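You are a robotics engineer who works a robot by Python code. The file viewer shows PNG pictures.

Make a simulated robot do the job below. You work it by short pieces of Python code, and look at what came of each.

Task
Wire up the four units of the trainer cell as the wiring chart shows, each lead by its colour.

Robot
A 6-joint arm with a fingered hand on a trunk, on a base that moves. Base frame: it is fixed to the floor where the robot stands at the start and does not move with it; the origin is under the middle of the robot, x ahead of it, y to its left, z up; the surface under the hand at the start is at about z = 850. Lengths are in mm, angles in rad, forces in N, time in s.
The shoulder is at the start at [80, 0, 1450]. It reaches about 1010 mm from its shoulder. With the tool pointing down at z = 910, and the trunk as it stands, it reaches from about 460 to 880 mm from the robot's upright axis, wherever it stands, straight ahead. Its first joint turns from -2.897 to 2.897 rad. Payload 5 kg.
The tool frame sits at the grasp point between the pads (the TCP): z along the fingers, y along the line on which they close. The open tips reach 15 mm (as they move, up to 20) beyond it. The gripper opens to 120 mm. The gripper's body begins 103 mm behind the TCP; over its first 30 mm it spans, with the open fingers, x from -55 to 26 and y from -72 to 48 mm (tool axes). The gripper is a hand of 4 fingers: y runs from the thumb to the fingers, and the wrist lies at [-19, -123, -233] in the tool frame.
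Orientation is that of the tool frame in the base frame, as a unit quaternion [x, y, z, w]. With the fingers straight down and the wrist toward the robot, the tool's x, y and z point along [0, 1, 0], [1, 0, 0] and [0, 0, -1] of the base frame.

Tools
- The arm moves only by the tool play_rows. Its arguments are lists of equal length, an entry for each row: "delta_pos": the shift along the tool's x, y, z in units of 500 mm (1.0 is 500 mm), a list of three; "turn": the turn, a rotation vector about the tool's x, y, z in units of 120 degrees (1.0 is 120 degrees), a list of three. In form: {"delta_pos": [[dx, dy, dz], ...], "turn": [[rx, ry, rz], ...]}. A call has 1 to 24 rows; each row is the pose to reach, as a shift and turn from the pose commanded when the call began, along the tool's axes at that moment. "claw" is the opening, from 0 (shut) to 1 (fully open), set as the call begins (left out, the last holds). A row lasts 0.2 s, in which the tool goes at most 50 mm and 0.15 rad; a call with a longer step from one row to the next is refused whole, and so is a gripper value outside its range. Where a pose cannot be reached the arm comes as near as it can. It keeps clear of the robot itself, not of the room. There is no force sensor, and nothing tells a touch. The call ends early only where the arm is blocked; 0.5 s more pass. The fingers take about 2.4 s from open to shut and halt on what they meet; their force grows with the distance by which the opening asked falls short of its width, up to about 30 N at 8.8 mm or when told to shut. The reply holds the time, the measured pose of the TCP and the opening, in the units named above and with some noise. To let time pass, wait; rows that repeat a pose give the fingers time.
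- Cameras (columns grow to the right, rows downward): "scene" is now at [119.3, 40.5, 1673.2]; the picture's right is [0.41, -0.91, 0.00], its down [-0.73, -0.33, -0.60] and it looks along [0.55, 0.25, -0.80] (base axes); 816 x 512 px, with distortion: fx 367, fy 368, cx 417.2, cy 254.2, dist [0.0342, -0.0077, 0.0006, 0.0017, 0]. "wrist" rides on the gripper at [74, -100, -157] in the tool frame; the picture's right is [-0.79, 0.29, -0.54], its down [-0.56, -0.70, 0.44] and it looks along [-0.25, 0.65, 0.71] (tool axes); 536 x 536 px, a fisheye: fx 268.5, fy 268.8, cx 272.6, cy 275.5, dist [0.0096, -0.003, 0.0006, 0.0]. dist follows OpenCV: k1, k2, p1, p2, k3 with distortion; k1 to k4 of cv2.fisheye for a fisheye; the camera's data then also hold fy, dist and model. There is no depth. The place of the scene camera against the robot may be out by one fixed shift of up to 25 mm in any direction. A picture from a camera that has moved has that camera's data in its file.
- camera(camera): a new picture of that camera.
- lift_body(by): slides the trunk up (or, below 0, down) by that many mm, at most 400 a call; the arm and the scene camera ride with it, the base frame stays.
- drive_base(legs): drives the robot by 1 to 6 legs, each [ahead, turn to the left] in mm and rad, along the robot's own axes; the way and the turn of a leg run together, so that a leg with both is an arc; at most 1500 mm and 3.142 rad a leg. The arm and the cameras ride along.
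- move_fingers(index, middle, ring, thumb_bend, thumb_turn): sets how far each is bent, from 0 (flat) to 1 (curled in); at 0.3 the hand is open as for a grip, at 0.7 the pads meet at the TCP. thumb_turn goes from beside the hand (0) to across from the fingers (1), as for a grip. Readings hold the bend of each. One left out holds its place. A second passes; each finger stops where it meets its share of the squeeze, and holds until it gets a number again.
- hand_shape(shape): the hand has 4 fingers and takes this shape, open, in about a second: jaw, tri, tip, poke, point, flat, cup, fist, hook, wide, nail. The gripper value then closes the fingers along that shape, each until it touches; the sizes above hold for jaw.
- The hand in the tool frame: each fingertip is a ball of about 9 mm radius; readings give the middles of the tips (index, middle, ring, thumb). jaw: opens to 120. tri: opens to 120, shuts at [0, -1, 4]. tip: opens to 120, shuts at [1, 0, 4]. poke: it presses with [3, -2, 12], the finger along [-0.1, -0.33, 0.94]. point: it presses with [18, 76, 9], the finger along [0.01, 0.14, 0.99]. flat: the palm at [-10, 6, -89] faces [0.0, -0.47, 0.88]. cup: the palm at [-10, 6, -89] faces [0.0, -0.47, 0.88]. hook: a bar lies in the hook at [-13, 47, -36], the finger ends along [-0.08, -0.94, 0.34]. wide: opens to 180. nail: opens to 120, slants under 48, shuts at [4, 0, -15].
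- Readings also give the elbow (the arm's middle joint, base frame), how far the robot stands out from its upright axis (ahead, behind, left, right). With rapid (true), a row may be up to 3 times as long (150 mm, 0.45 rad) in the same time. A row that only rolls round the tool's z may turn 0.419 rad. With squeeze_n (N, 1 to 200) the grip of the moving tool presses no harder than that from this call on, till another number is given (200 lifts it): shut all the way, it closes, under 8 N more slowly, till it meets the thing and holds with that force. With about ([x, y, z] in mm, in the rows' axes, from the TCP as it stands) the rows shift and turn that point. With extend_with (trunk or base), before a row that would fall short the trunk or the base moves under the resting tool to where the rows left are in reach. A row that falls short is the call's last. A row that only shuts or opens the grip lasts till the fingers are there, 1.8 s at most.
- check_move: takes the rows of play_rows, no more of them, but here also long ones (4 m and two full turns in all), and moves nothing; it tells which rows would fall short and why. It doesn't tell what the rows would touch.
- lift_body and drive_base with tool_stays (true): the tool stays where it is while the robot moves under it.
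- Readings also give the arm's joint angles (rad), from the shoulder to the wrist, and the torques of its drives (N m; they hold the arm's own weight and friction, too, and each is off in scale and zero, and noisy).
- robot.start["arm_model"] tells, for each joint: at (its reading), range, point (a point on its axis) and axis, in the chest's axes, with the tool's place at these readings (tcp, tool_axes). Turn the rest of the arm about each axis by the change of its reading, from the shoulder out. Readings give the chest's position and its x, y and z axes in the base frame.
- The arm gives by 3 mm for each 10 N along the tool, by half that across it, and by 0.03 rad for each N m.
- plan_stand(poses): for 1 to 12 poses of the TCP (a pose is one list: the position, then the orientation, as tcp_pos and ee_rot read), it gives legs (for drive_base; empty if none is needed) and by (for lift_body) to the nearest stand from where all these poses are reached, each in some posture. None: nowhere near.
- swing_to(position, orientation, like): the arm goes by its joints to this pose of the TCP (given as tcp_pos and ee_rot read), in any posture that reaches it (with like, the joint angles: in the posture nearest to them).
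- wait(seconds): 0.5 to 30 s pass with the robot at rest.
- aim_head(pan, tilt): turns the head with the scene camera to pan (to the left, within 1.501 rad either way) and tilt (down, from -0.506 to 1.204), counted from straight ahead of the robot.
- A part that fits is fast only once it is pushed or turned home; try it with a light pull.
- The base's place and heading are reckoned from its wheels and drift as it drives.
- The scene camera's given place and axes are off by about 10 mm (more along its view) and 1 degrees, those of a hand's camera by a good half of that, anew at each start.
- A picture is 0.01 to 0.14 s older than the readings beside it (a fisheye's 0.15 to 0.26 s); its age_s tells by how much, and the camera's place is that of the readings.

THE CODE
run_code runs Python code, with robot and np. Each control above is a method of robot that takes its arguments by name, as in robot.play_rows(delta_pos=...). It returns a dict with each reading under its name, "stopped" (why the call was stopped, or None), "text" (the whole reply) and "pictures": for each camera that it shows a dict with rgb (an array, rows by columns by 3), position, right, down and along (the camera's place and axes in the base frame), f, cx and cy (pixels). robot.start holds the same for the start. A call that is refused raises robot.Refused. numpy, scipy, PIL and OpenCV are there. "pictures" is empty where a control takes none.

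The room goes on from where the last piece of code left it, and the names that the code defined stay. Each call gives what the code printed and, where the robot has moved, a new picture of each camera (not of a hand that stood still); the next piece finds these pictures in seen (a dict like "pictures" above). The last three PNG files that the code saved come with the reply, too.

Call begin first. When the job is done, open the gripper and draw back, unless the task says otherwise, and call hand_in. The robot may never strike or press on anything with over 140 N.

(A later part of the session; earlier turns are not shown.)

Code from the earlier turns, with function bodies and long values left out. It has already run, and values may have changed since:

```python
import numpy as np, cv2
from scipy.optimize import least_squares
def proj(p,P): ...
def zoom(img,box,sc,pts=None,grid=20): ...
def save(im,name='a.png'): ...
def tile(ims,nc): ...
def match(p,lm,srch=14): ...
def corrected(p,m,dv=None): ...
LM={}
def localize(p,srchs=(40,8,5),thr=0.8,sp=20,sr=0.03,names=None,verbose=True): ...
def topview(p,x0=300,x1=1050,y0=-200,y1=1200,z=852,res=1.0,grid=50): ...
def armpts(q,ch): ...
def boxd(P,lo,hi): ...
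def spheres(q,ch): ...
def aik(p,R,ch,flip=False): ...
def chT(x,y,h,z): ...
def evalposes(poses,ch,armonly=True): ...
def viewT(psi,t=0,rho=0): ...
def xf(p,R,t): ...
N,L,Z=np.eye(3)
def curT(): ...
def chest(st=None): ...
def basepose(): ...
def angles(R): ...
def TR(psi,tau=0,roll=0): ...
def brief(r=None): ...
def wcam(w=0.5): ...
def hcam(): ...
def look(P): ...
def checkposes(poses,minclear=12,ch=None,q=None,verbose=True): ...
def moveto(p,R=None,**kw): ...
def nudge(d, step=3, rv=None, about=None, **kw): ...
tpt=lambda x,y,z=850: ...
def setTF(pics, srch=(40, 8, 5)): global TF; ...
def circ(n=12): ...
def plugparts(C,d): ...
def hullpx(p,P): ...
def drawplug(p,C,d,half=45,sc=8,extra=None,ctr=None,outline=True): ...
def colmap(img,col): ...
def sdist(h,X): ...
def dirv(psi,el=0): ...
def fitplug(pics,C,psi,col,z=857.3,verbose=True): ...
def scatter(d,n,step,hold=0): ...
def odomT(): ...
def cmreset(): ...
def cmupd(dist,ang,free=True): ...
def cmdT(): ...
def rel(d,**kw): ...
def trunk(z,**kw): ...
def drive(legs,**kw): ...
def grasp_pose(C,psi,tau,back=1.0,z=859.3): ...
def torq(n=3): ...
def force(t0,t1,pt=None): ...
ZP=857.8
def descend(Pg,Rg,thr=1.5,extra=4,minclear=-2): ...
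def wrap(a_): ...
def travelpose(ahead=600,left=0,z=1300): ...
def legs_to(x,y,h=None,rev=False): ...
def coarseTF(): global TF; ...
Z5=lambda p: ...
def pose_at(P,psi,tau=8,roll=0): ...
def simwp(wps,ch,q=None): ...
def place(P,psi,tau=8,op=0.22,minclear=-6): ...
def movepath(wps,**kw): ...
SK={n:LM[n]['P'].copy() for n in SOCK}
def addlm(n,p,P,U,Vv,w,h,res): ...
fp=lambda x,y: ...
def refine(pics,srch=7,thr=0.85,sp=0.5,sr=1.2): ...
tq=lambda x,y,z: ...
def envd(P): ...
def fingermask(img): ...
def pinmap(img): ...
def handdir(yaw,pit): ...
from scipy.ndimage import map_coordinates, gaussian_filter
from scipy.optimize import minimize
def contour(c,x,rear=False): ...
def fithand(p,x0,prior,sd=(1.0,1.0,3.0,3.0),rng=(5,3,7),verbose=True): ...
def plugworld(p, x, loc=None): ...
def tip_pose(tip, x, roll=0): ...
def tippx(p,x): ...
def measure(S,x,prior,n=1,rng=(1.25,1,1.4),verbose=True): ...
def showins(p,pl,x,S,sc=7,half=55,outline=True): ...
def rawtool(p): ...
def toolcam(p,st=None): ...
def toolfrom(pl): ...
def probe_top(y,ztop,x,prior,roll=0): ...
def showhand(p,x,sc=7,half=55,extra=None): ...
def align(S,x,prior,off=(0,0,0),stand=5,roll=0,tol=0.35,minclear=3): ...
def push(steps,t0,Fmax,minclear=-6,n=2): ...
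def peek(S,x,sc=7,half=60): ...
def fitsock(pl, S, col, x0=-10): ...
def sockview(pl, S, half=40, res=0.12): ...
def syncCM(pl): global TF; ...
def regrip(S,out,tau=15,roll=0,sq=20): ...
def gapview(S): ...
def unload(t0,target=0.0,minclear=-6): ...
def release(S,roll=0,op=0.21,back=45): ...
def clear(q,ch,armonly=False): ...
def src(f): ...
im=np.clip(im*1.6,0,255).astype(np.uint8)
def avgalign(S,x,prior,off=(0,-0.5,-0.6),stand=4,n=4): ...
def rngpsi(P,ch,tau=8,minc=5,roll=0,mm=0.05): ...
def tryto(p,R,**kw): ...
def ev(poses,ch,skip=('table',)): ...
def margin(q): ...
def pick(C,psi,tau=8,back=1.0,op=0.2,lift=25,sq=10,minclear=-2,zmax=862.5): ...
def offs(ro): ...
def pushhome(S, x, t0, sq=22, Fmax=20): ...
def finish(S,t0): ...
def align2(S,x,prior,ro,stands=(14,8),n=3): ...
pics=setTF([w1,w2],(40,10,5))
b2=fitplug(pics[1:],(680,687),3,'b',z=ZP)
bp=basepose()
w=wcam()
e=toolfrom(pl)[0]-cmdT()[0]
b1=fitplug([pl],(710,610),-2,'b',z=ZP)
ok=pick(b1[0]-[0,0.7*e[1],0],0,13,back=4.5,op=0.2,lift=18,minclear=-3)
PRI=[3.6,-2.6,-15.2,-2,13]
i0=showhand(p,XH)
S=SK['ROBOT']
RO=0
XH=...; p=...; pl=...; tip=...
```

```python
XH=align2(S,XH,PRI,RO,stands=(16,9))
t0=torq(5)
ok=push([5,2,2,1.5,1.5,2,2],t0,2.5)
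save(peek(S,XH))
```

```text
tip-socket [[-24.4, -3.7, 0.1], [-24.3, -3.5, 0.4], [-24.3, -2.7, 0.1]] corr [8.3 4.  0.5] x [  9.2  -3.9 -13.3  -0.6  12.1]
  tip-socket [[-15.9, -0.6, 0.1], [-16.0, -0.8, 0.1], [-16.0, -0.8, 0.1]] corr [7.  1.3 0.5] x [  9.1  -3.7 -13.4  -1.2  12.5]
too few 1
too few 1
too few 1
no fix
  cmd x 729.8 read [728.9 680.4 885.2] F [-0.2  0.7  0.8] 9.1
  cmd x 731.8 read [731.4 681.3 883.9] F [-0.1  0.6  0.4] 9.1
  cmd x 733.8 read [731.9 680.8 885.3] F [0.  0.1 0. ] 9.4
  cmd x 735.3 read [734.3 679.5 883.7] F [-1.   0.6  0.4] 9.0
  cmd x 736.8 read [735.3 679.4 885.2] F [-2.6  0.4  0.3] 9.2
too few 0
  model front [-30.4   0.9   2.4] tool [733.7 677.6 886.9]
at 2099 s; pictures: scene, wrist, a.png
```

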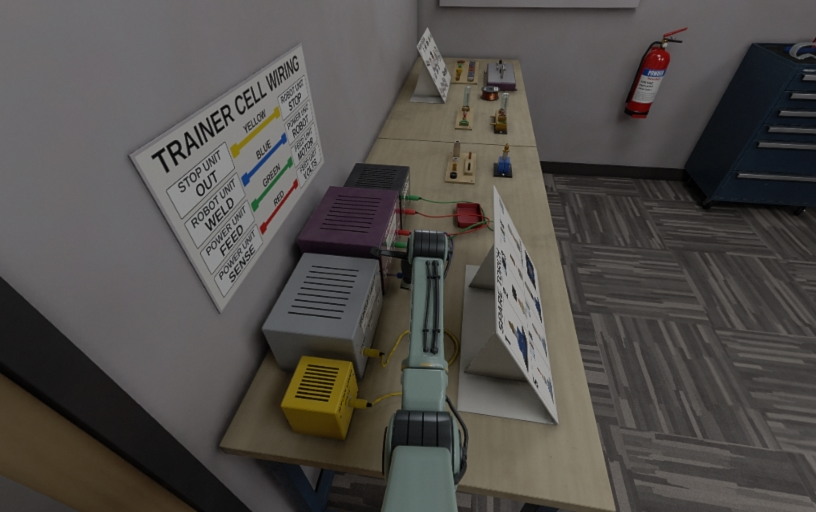

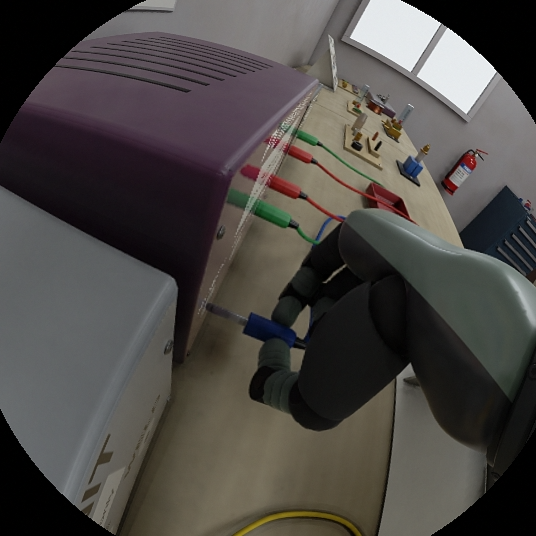

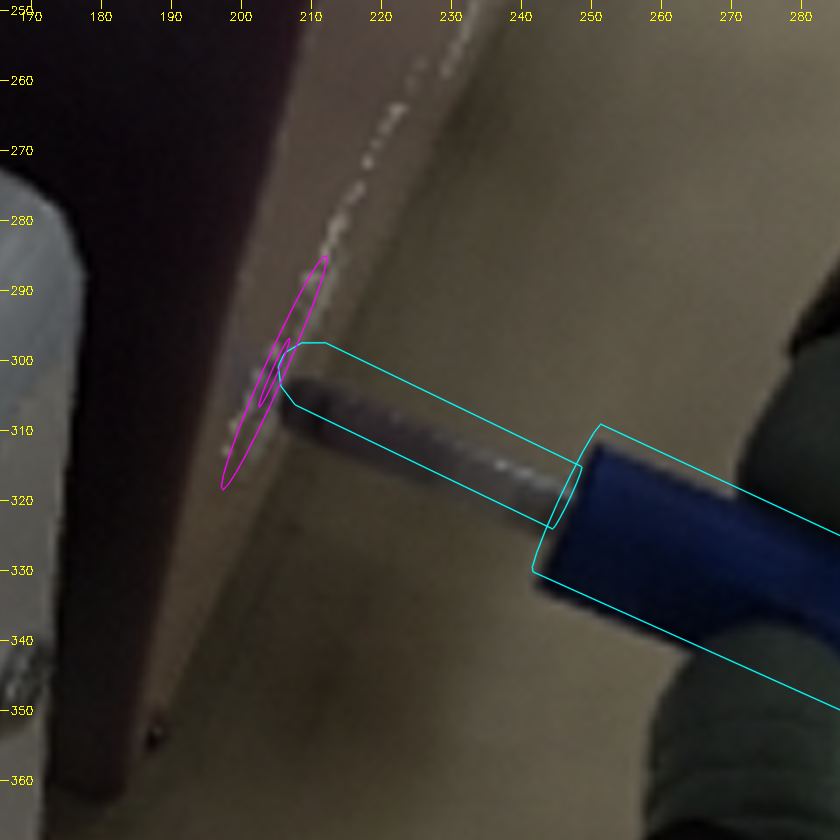

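```python
rel((-8,0,0),step=3,minclear=-3,free=False); rel((-10,-2,0),step=4,minclear=-3,free=False)
XH0=np.array([8.6,-4.0,-13.4,-2.5,13.3])
p=wcam(); XH=fithand(p,XH0,PRI,rng=(1.25,1,2.8)); pl=localize(p,(4,3),sp=1.0,sr=0.002)
print([(n,np.round(m[0]-proj(pl,lm['P']),1).ravel().tolist(),round(m[1],2)) for n,lm in LM.items() for m in [match(pl,lm,3)] if m and m[1]>0.7])
f_,tip,d=plugworld(p,XH,pl); print(tip-S, toolfrom(pl)[0], cmdT()[0], curT()[0])
im=showins(p,pl,XH,S,sc=7,half=62); im2=showins(p,pl,XH,S,sc=7,half=62,outline=False)
save(tile([np.clip(im*1.5,0,255).astype(np.uint8),np.clip(zoom(p['rgb'],(164,250,288,374),7)*2.0,0,255).astype(np.uint8)],2))
```

```text
hand fit [  8.8  -4.1 -13.2  -1.1  12.6] tip [54.6 -5.  -2.9] px [[246.5, 320.4], [205.9, 300.8]]
too few 1
Traceback (most recent call last):
  File "code184", line 4, in <module>
    print([(n,np.round(m[0]-proj(pl,lm['P']),1).ravel().tolist(),round(m[1],2)) for n,lm in LM.items() for m in [match(pl,lm,3)] if m and m[1]>0.7])
                                                                                                                 ~~~~~^^^^^^^^^
  File "code12", line 10, in match
    uv=proj(p,lm['P'])
  File "code2", line 34, in proj
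    o=projcam(p,(np.atleast_2d(P)-p['position'])@Rcam(p))
                                  ~^^^^^^^^^^^^
TypeError: 'NoneType' object is not subscriptable
at 2102 s; pictures: scene, wrist
```

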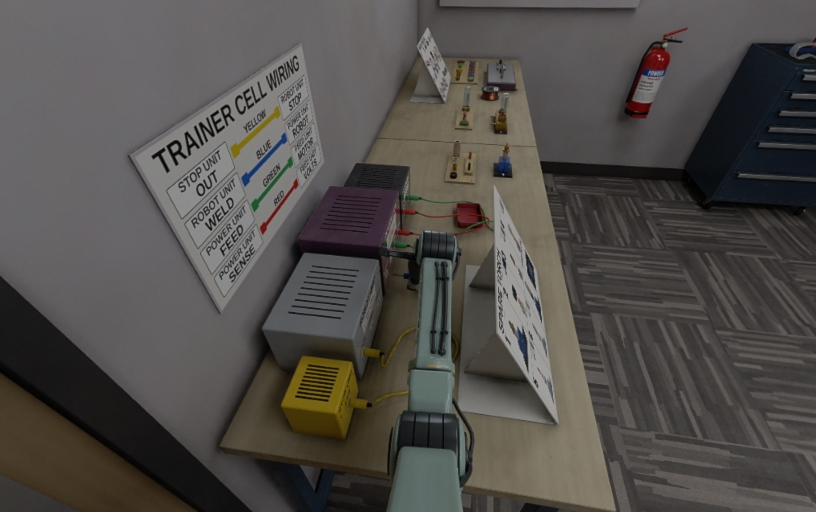

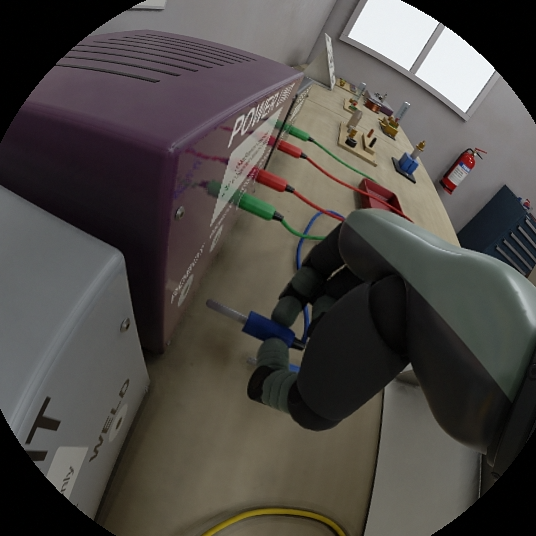

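```python
rel((-14,0,0),step=4,minclear=-3,free=False)
def ringfit(p,name,rad=12.3):
    # image shift of a white ring against its predicted place
    S_=SK[name]; g=gaussian_filter(p['rgb'].astype(np.float32)[...,1],0.7); c,s_=circ(48)
    pts=lambda r:proj(p,S_+r*(c[:,None]*L+s_[:,None]*Z))
    a,b,h=pts(rad*0.85),pts(rad*1.18),pts(2.0)
    sm=lambda u:map_coordinates(g,u[:,::-1].T,order=1)
    sc=lambda t:np.minimum(sm(a+t)-sm(b+t),40).mean()+0.3*(sm(a+t).mean()-sm(h+t).mean())
    best=max((sc(np.array([i,j])),i,j) for i in np.arange(-6,6.1,0.5) for j in np.arange(-6,6.1,0.5))
    o=minimize(lambda t:-sc(t),np.array(best[1:]),method='Nelder-Mead',options=dict(xatol=0.02,fatol=0.01,initial_simplex=np.array(best[1:])+np.array([[0,0],[.4,0],[0,.4]])))
    return proj(p,S_)[0]+o.x if np.ndim(proj(p,S_))>1 else proj(p,S_)+o.x,-o.fun
def locrings(p,names,sp=1.5,sr=0.002):
    ob=[(SK[n],)+ringfit(p,n) for n in names]; P=np.array([o[0] for o in ob]); uv=np.array([o[1] for o in ob])
    f=lambda x:np.r_[((proj(corrected(p,np.zeros(6),x*[1,1,1,1e-3,1e-3,1e-3]),P)-uv)/0.3).ravel(),x[:3]/sp,x[3:]*1e-3/sr]
    o=least_squares(f,np.zeros(6)); q=corrected(p,np.zeros(6),o.x*[1,1,1,1e-3,1e-3,1e-3])
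    print('   rings res',np.round(proj(q,P)-uv,1).tolist(),'score',[round(o_[2]) for o_ in ob],'d',o.x.round(1)); return q
for k in range(4):
    p=wcam(); XH=fithand(p,XH,PRI,rng=(1.25,1,1.4)); pl=locrings(p,('ROBOT','WELD','REMOTE')); pl2=localize(p,(4,3),sp=1.0,sr=0.002,verbose=False)
    print('tip',(plugworld(p,XH,pl)[1]-S).round(1),'lm',None if pl2 is None else (plugworld(p,XH,pl2)[1]-S).round(1),'raw',(plugworld(p,XH,p)[1]-S).round(1))
save(np.clip(showins(p,pl,XH,S,sc=6,half=85)*1.5,0,255).astype(np.uint8))
```

```text
hand fit [  8.8  -4.1 -13.2  -1.2  12.6] tip [54.7 -5.1 -3. ] px [[246.5, 320.5], [205.8, 300.8]]
   rings res [[0.1, 0.0], [-0.1, -0.0], [0.0, 0.0]] score [43, 31, 35] d [ 0.4 -0.4  0.8  0.  -0.2 -0.9]
tip [-29.7  -0.1   1.1] lm [-29.7   0.2   1.3] raw [-30.    0.3   0.3]
hand fit [  8.8  -4.1 -13.3  -1.2  12.5] tip [54.7 -5.1 -3. ] px [[246.5, 320.5], [205.8, 300.8]]
   rings res [[0.1, -0.0], [-0.1, -0.0], [0.0, 0.1]] score [44, 32, 36] d [ 0.3 -0.4  0.8  0.1 -0.1 -1. ]
tip [-29.7  -0.1   1.1] lm [-29.7   0.1   1.4] raw [-29.9   0.3   0.3]
hand fit [  8.6  -4.1 -13.3  -2.3  13.1] tip [54.3 -6.  -2.7] px [[246.7, 321.1], [205.4, 302.3]]
   rings res [[0.2, -0.1], [-0.1, 0.0], [-0.0, 0.1]] score [47, 37, 39] d [ 0.2 -0.4  0.9  0.2 -0.1 -0.9]
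tip [-30.    0.9   0.8] lm [-30.    1.1   1. ] raw [-30.1   1.2  -0.1]
hand fit [  8.5  -4.1 -13.3  -2.4  13.2] tip [54.3 -5.9 -2.6] px [[246.7, 321.1], [205.5, 302.3]]
   rings res [[0.1, -0.0], [-0.1, -0.0], [0.0, 0.1]] score [47, 36, 38] d [ 0.2 -0.4  0.9  0.1 -0.1 -0.9]
tip [-30.    0.8   0.7] lm [-30.    1.1   0.9] raw [-30.2   1.2  -0.2]
at 2105 s; pictures: scene, wrist, a.png
```

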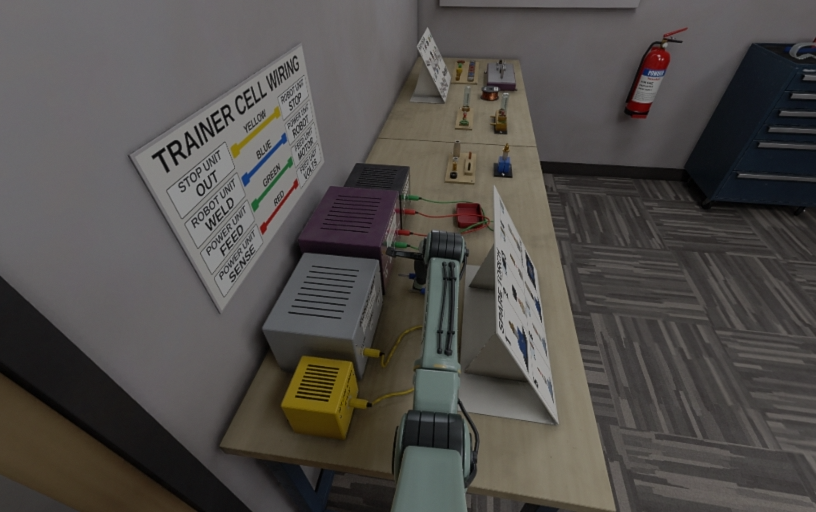

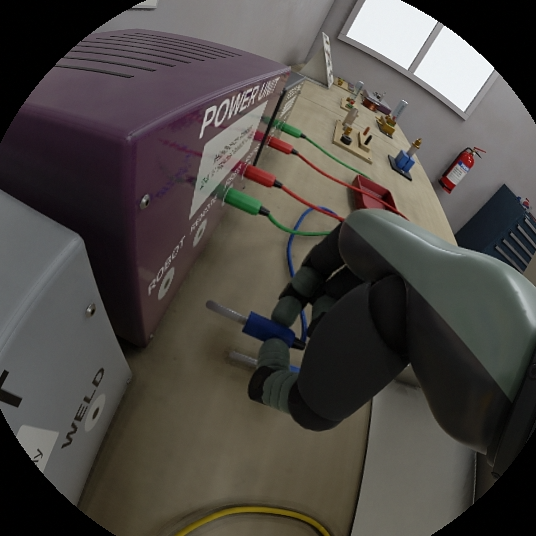

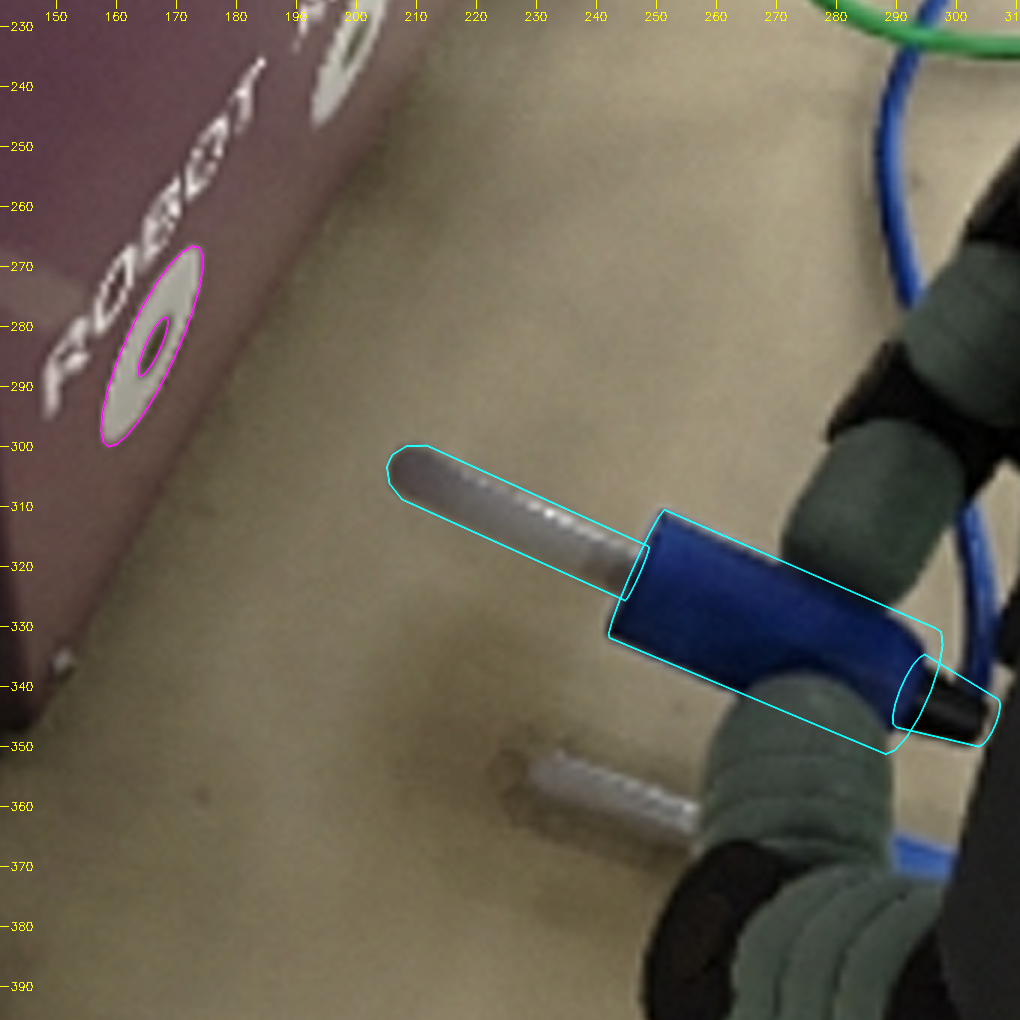

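```python
rel((16,0,0),step=4,minclear=-3,free=False)
p=wcam(); XH=fithand(p,XH,PRI,rng=(1.25,1,1.4)); pl=locrings(p,('ROBOT','WELD')); m=plugworld(p,XH,pl)[1]-S; print(m.round(1))
e=-(m+np.array(offs(0))); e[0]=-6-m[0]; rel(np.clip(e,[-9,-1.2,-1.2],[9,1.2,1.2]),step=3,minclear=-3,free=False)
t0=torq(5)
ok=push([3,2,1.5,1.5,2,2],t0,2.5)
save(peek(S,XH))
```

```text
hand fit [  8.6  -4.1 -13.3  -2.4  13.2] tip [54.3 -6.  -2.6] px [[246.6, 321.1], [205.5, 302.4]]
   rings res [[0.0, -0.0], [-0.0, 0.0]] score [23, 23] d [ 0.9  0.5  0.6  0.1 -0.3 -0.1]
[-13.9   1.4   1. ]
  cmd x 731.8 read [732.5 676.2 883.9] F [-0.1  0.3  0.4] 8.9
  cmd x 733.8 read [734.  676.3 884.1] F [ 0.1 -0.3  0.1] 8.9
  cmd x 735.3 read [736.2 677.3 885. ] F [-2.  -0.5  0.1] 8.4
  cmd x 736.8 read [735.7 677.2 884.8] F [-2.7 -0.5  0.4] 8.3
too few 1
  model front [-30.3  -0.5   0.4] tool [734.3 675.5 885.3]
at 2115 s; pictures: scene, wrist, a.png
```

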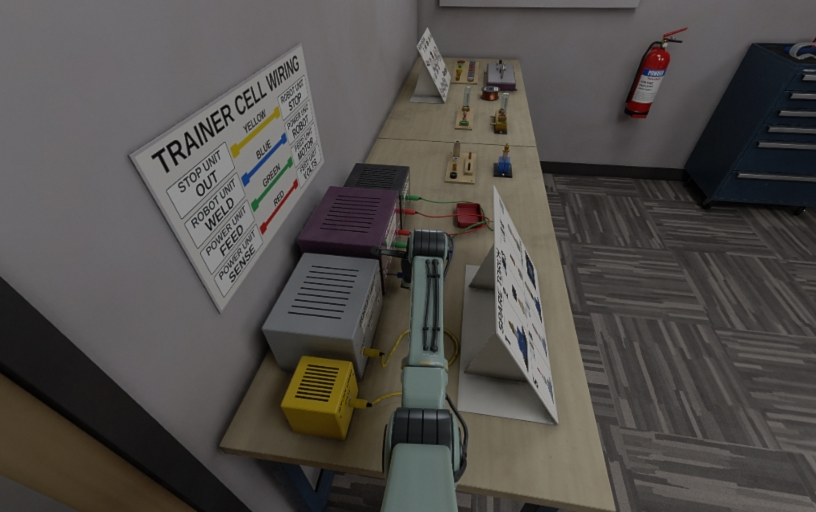

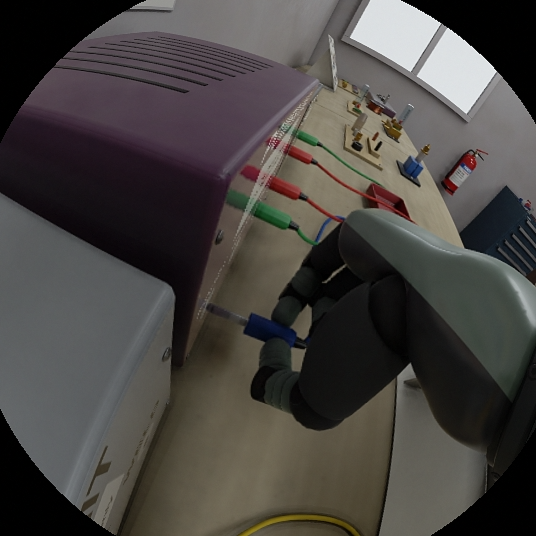

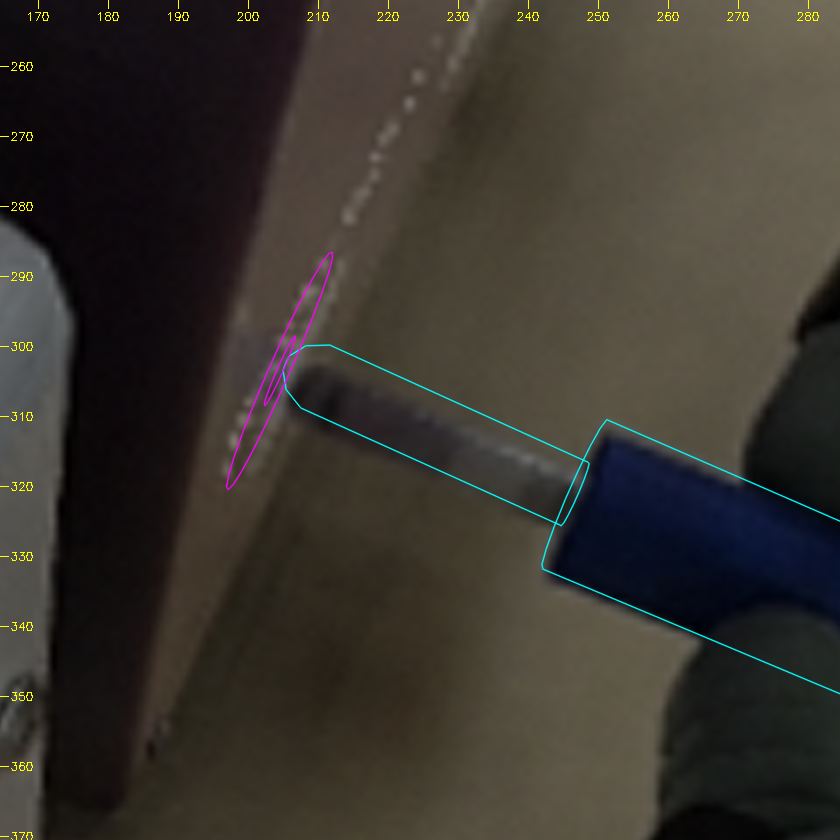

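```python
def tryat(base,d,t0,Fm=1.6):
    # base: commanded TCP with the tip about 3 mm off the panel
    moveto(np.array([base[0],*cmdT()[0][1:]]),None,step=2,minclear=-3,free=False)
    moveto(base+np.array([0,d[0],d[1]]),None,step=2,minclear=-3,free=False)
    return push([2.5,1.5,1.5,1.5,2],t0,Fm,n=3)
base=cmdT()[0]-[6,0,0]; los=np.array([0.59,0.81])
for s_ in (-2.6,2.6):
    print('try',s_); ok=tryat(base,los*s_,t0)
    if ok: break
save(peek(S,XH))
```

```text
try -2.6
  cmd x 733.3 read [733.3 676.6 883.9] F [-0.2 -0.3 -0.3] 9.8
  cmd x 734.8 read [734.9 676.1 882.4] F [-0.4 -0.2  0.1] 9.8
  cmd x 736.3 read [735.3 677.  882.3] F [-2.3 -1.1 -0.4] 9.2
try 2.6
  cmd x 733.3 read [733.7 679.2 886.1] F [-0.2 -0.   0.4] 8.4
  cmd x 734.8 read [734.7 678.4 886.2] F [0.1 0.1 0.2] 8.4
  cmd x 736.3 read [737.  679.4 888.1] F [-0.4  0.3  0.5] 8.4
  cmd x 737.8 read [736.9 679.4 886.4] F [-0.1 -0.3  0.1] 8.4
  cmd x 739.8 read [739.3 679.3 886.7] F [-0.1 -0.3  0. ] 9.7
too few 1
  model front [-24.7   1.9   2. ] tool [739.9 677.9 887. ]
at 2135 s; pictures: scene, wrist, a.png
```

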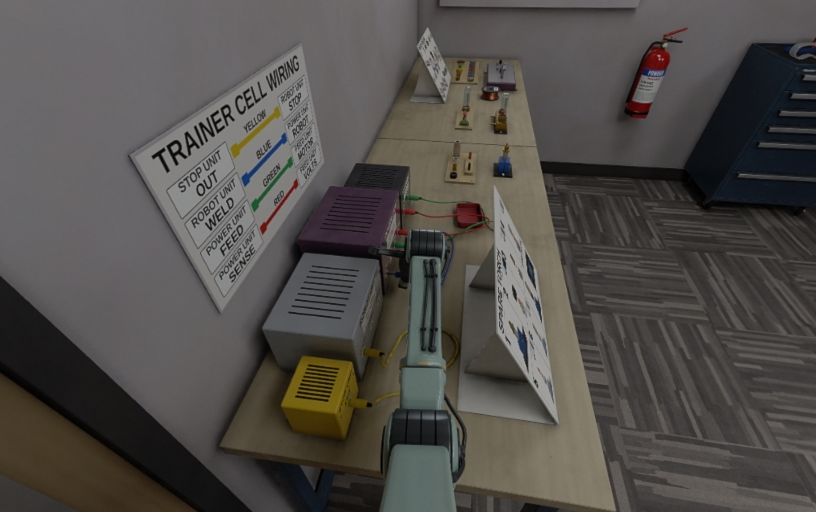

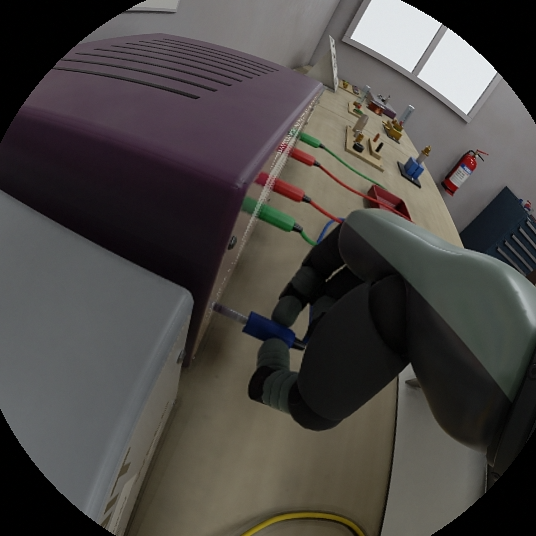

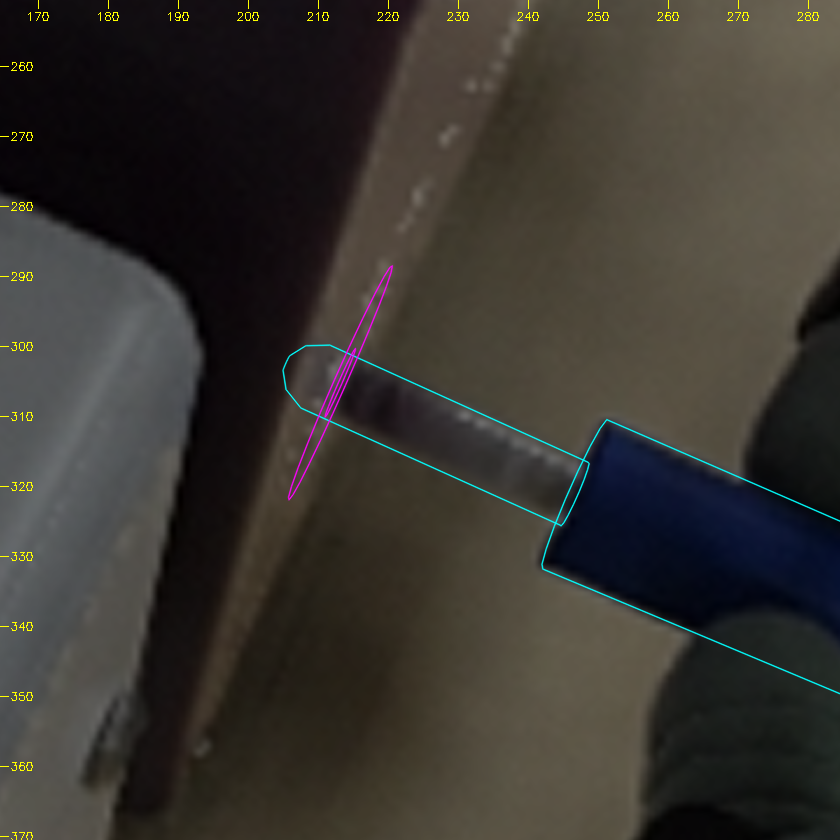

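```python
push([3,3],t0,5); rel((1.5,-0.8,-1.0),step=1.5,minclear=-6,free=False)
pushhome(S,XH,t0,sq=20,Fmax=16)
finish(S,t0)
save(gapview(S))
```

```text
cmd x 742.8 read [743.9 679.5 886.8] F [-0.2  0.3  0.3] 9.7
  cmd x 745.8 read [743.8 680.2 886.2] F [-1.8 -0.1  0.2] 9.2
  cmd x 750.3 read [750.4 678.6 886.7] F [-2.5 -0.1 -0.2] 8.7
  cmd x 753.3 read [750.7 677.3 886.2] F [-2.8  0.2  0.2] 8.6
  front -13.9 cmd -9.3 F [-4.2 -1.2  0.1] 7.4
  front -11.8 cmd -7.3 F [-7.  -0.7  1.1] 7.6
  front -10.0 cmd -5.3 F [-9.  -0.8  0.3] 7.9
  front -9.5 cmd -3.3 F [-11.1   0.4   0.8] 8.0
  front -6.0 cmd -1.3 F [-8.4  0.   1.1] 7.9
  front -4.4 cmd 0.7 F [-8.6  0.9  1. ] 8.0
  front -3.0 cmd 2.7 F [-8.4  0.7  0.7] 8.0
  front -0.2 cmd 4.7 F [-8.9  0.1  1.4] 8.0
  front 1.0 cmd 6.0 F [-9.9 -0.6  0.6] 8.0
  front 1.0 cmd 7.3 F [-10.4  -1.2   1.3] 7.7
  front 1.2 cmd 8.6 F [-12.3   0.2   1.7] 7.7
  front 0.7 cmd 9.9 F [-15.2   0.6   1.9] 7.8
  light pull [ 3.4 -1.9  1.6] [763.2 678.7 885.8]
  tool [716.1 678.7 916. ] cmd [714.6 679.4 918.3]
at 2189 s; pictures: scene, wrist, a.png
```

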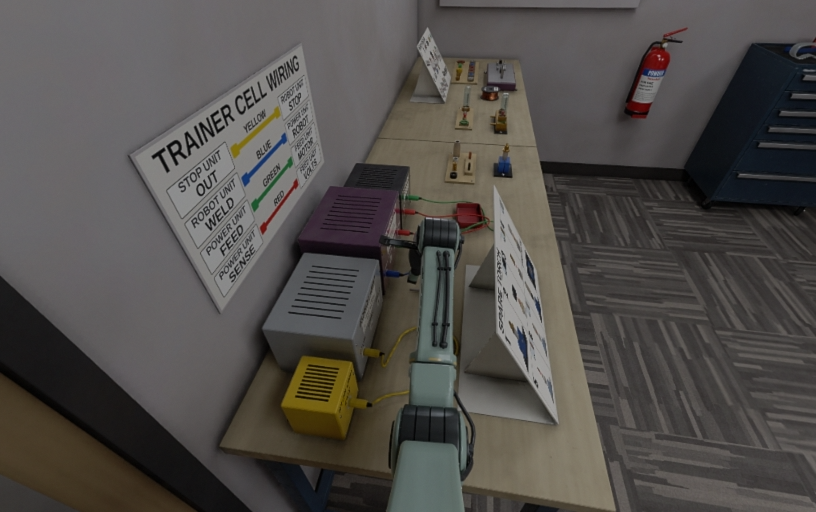

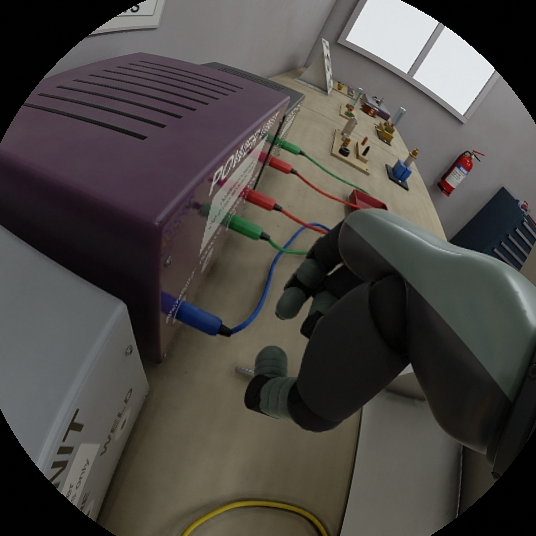

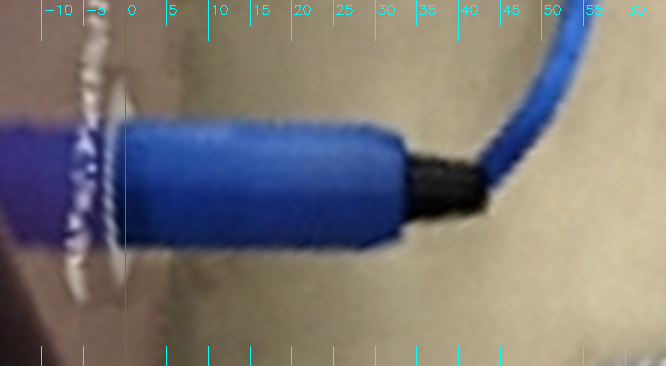

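```python
moveto(*pose_at((692,745,950),0,10),step=15,minclear=0)
w=wcam(); pl=localize(w,(4,3),sp=1.0,sr=0.002) or w; e=toolfrom(pl)[0]-cmdT()[0]; print(e)
b2=fitplug([pl],(681,687),3,'b',z=ZP)
print([ev([grasp_pose(b2[0],ps_,t,back=4.5,z=zz) for zz in (858.5,900)],chest()) for ps_,t in ((0,10),(2,9),(0,8))])
save(topview(pl,600,800,560,860,857,0.4))
```

```text
loc n 9 med 0.14 out 0 d [ 1.202 -0.679  1.429  0.408  1.547 -1.602] sd [0.2 0.1 0.1 0.6 0.9 0.6]
[ 0.316 -1.162  0.258]
plug b [679.  688.    2.5] rms 0.12
[((12.7, 'sign', 'wrist'), 0.74), ((12.1, 'sign', 'wrist'), 0.74), ((20.1, 'sign', 'wrist'), 0.74)]
at 2191 s; pictures: scene, wrist, a.png
```

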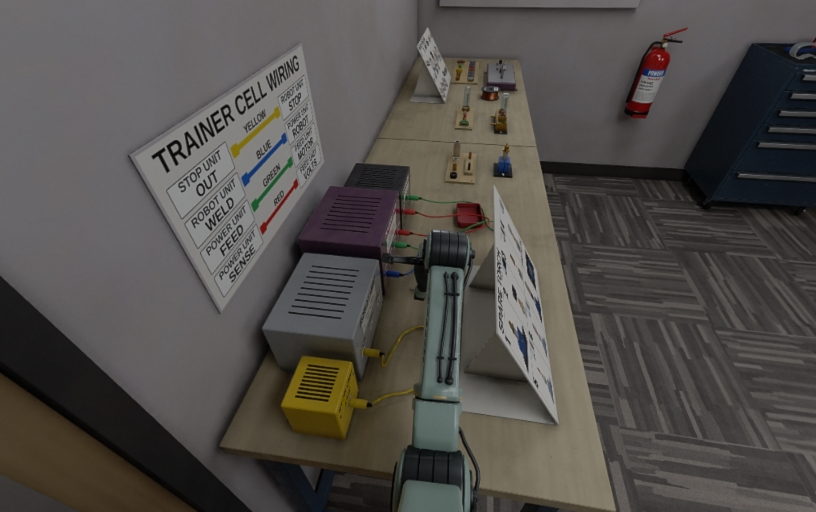

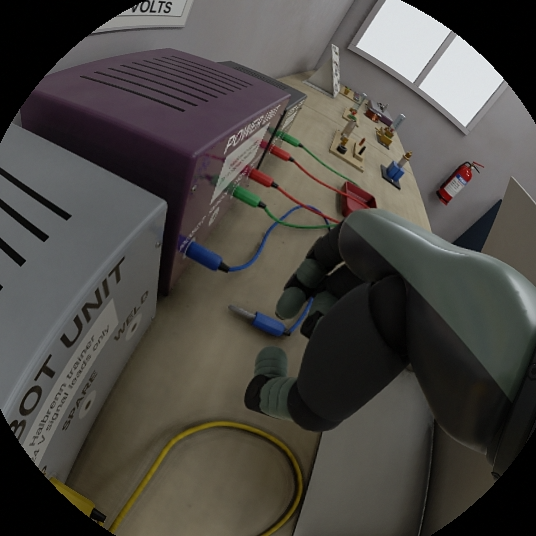

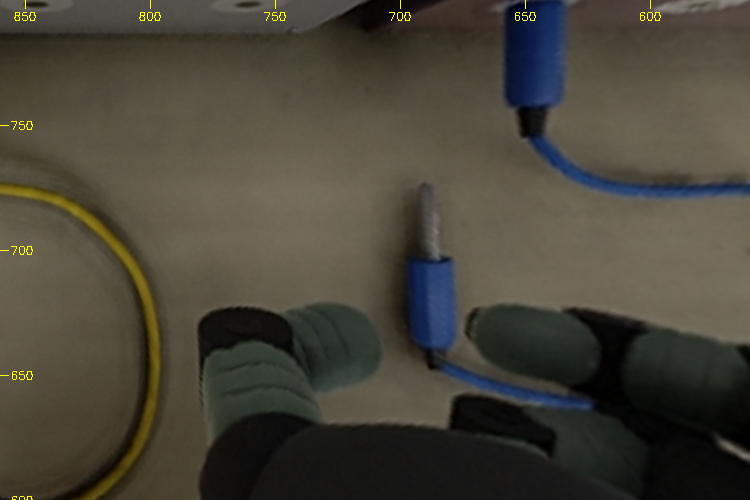

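```python
moveto(*pose_at((680,695,910),0,9),step=12,minclear=0)
ok=pick(b2[0]-[0,0.7*e[1],0],0,9,back=4.8,op=0.2,lift=18,minclear=-3)
PRI=[3.6,-2.6,-15.2,-3,9]
p=wcam(); XH=fithand(p,[8.5,-2.6,-14,-2,9],PRI); i0=showhand(p,XH)
S=SK['WELD']; RO=0
if ok:
    movepath([pose_at((690,740,895),0,9),tip_pose(S-[28,0,0],XH,RO)],step=6,astep=0.05,minclear=0)
    for k in range(3):
        p=wcam(); XH=fithand(p,XH,PRI,rng=(1.25,1,1.4)); pl=locrings(p,('WELD','SPARE')); pl2=localize(p,(4,3),sp=1.0,sr=0.002,verbose=False)
        print('tip',(plugworld(p,XH,pl)[1]-S).round(1),'lm',None if pl2 is None else (plugworld(p,XH,pl2)[1]-S).round(1),'raw',(plugworld(p,XH,p)[1]-S).round(1))
    save(tile([i0,showins(p,pl,XH,S)],2))
```

```text
touch: ball z 859.9 F [-0.4 -0.   2.3] xy err [-0.9  0.7]
nail 9.3 [0.74, 1.0, 1.0, 0.48, 1.0] [[4.7, 12.0, -15.1], [-11.4, -3.1, -68.7], [-32.8, -4.7, -76.5], [2.4, -17.1, -16.5]]
hand fit [  7.8  -4.4 -13.7  -4.1   9.5] tip [54.1 -7.7 -6. ] px [[247.9, 321.9], [206.3, 302.7]]
hand fit [  8.   -4.  -13.8  -4.2   9.7] tip [54.2 -7.4 -5.9] px [[247.9, 321.3], [206.3, 302.2]]
   rings res [[-0.1, 0.1], [0.0, -0.1]] score [18, 21] d [ 2.1 -0.4 -1.2  0.1 -0.5  0.1]
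tip [-28.2  -3.7  -0.1] lm [-28.3  -3.4   0.9] raw [-30.4  -3.3   1.1]
hand fit [  7.9  -4.1 -13.8  -4.1   9.6] tip [54.2 -7.4 -5.9] px [[248.0, 321.3], [206.4, 302.2]]
   rings res [[-0.0, 0.1], [-0.0, -0.1]] score [16, 20] d [ 1.9 -0.3 -0.5  0.1 -0.5  0.1]
tip [-28.4  -3.6   0.7] lm [-28.4  -3.4   0.9] raw [-30.4  -3.3   1.2]
hand fit [  7.9  -4.1 -13.8  -4.1   9.6] tip [54.2 -7.4 -5.9] px [[248.0, 321.3], [206.4, 302.3]]
   rings res [[-0.0, 0.1], [-0.0, -0.1]] score [19, 23] d [ 2.  -0.4 -0.8  0.1 -0.5  0. ]
tip [-28.4  -3.6   0.3] lm [-28.4  -3.4   0.9] raw [-30.4  -3.2   1.1]
at 2217 s; pictures: scene, wrist, pick.png, a.png
```

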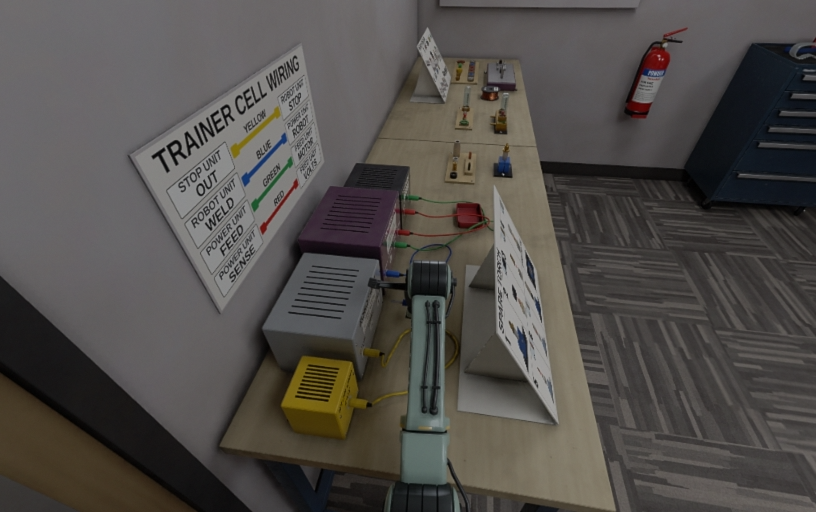

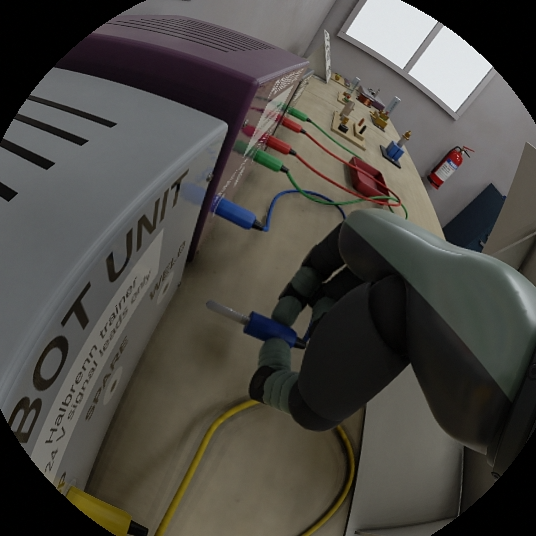

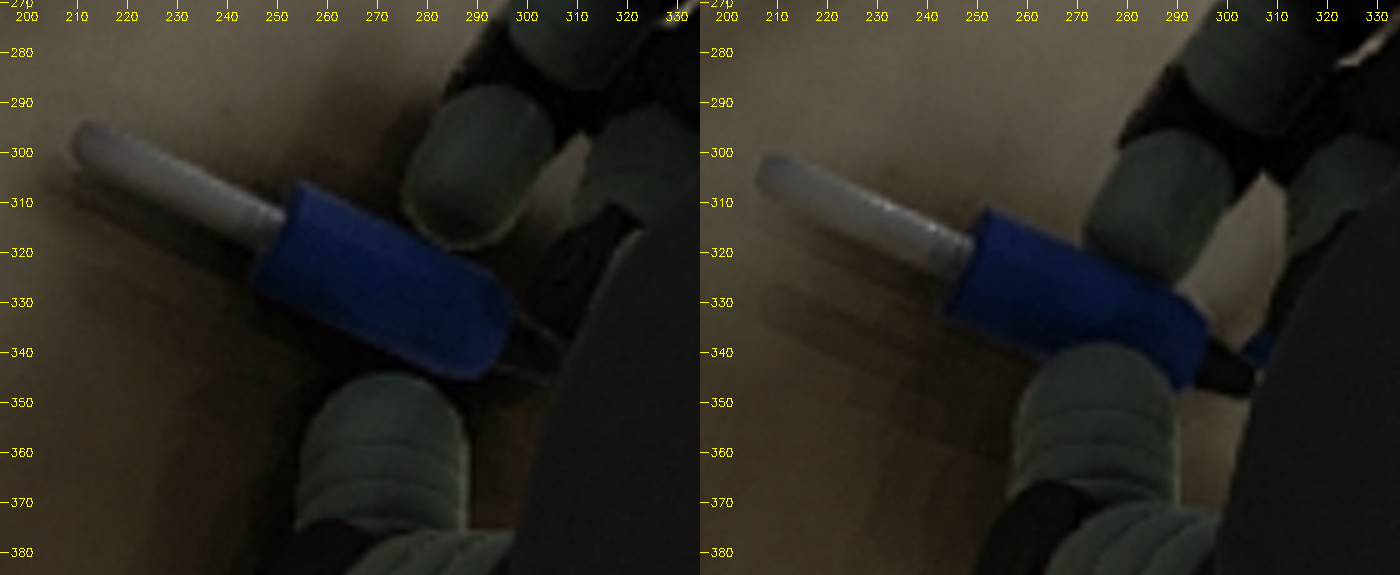

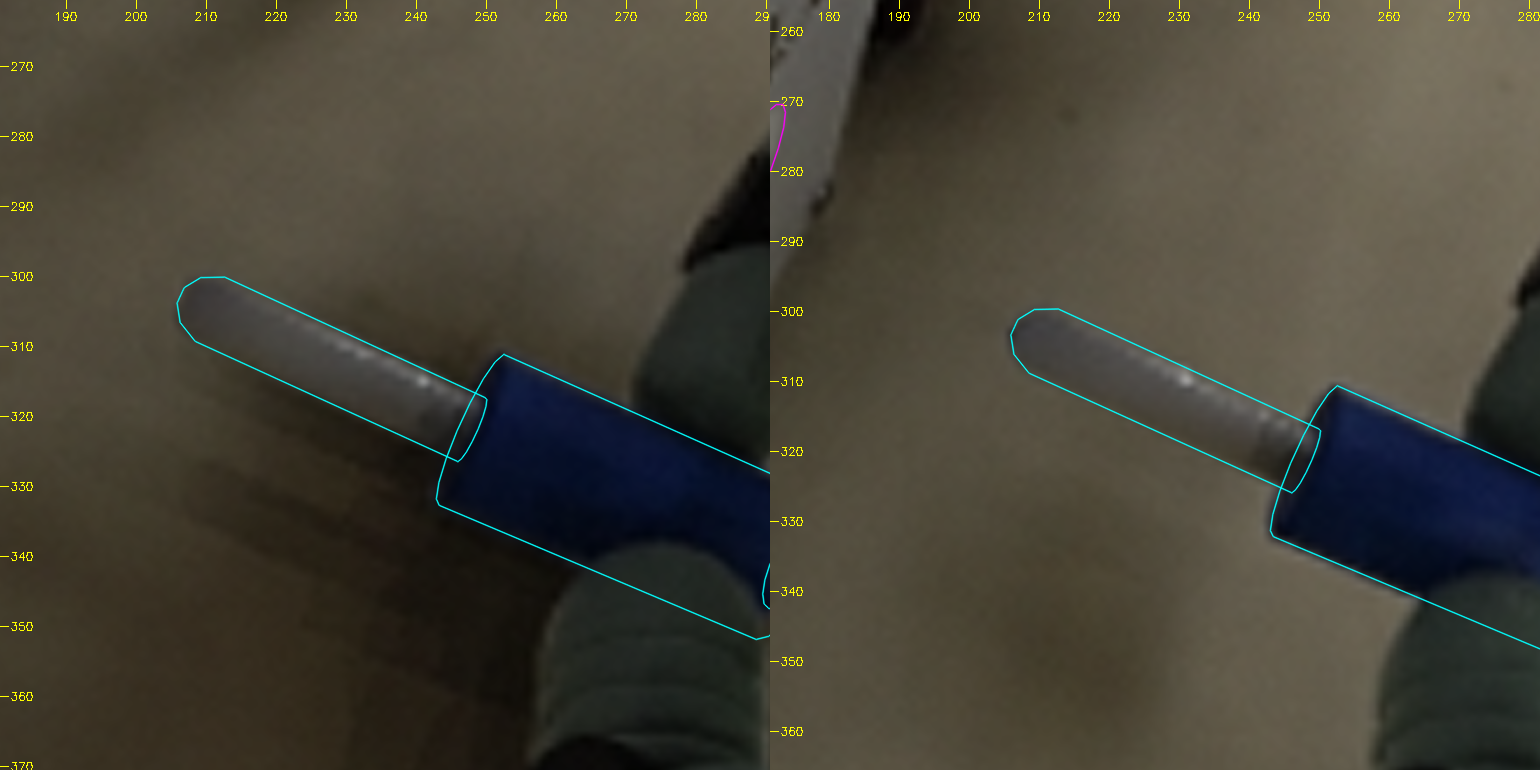

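```python
def offs(ro): a=np.radians(36-ro); return (0,-1.5*np.sin(a),-1.5*np.cos(a))
XH=align2(S,XH,PRI,RO,stands=(22,16))
print(cmdT()[0])
base=cmdT()[0]+[12,0,0]
rel((11,0,0),step=3,minclear=-3,free=False)
t0=torq(5)
for s_ in (0,2.6,-2.6):
    print('try',s_); ok=tryat(base,los*s_,t0)
    if ok: break
save(peek(S,XH))
```

```text
tip-socket [[-28.4, -3.4, 0.9], [-28.4, -3.4, 0.9], [-28.4, -3.4, 0.9]] corr [6.4 4.3 0.3] x [  7.9  -4.1 -13.8  -4.2   9.7]
too few 1
  tip-socket [[-22.1, -0.1, 1.3], [-22.1, -0.1, 1.4]] corr [ 6.1  1.  -0.1] x [  8.2  -4.2 -13.7  -2.2   8.5]
too few 1
too few 1
too few 1
no fix
[718.739 775.234 885.494]
try 0
  cmd x 733.2 read [732.9 776.4 885.7] F [0.  0.3 0.1] 9.3
  cmd x 734.7 read [733.3 774.8 885.4] F [-1.2  0.2  0.3] 9.3
  cmd x 736.2 read [733.5 775.  885.2] F [-4.1  0.2  0.2] 9.0
try 2.6
  cmd x 733.2 read [733.1 775.  887.5] F [-0.1  0.3  0.1] 9.0
  cmd x 734.7 read [733.  776.4 886.5] F [-1.3  0.   0. ] 9.0
  cmd x 736.2 read [733.5 776.4 886.4] F [-3.4 -0.2 -0.2] 9.0
try -2.6
  cmd x 733.2 read [732.1 772.7 881.7] F [0.1 0.2 0.2] 8.9
  cmd x 734.7 read [733.7 772.  881.9] F [-0.5 -0.1 -0.3] 9.0
  cmd x 736.2 read [733.7 773.6 883.5] F [-2.9 -0.3 -0.1] 9.0
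too few 1
  model front [-29.5   1.4  -2.4] tool [734.6 771.9 882.8]
at 2248 s; pictures: scene, wrist, a.png
```

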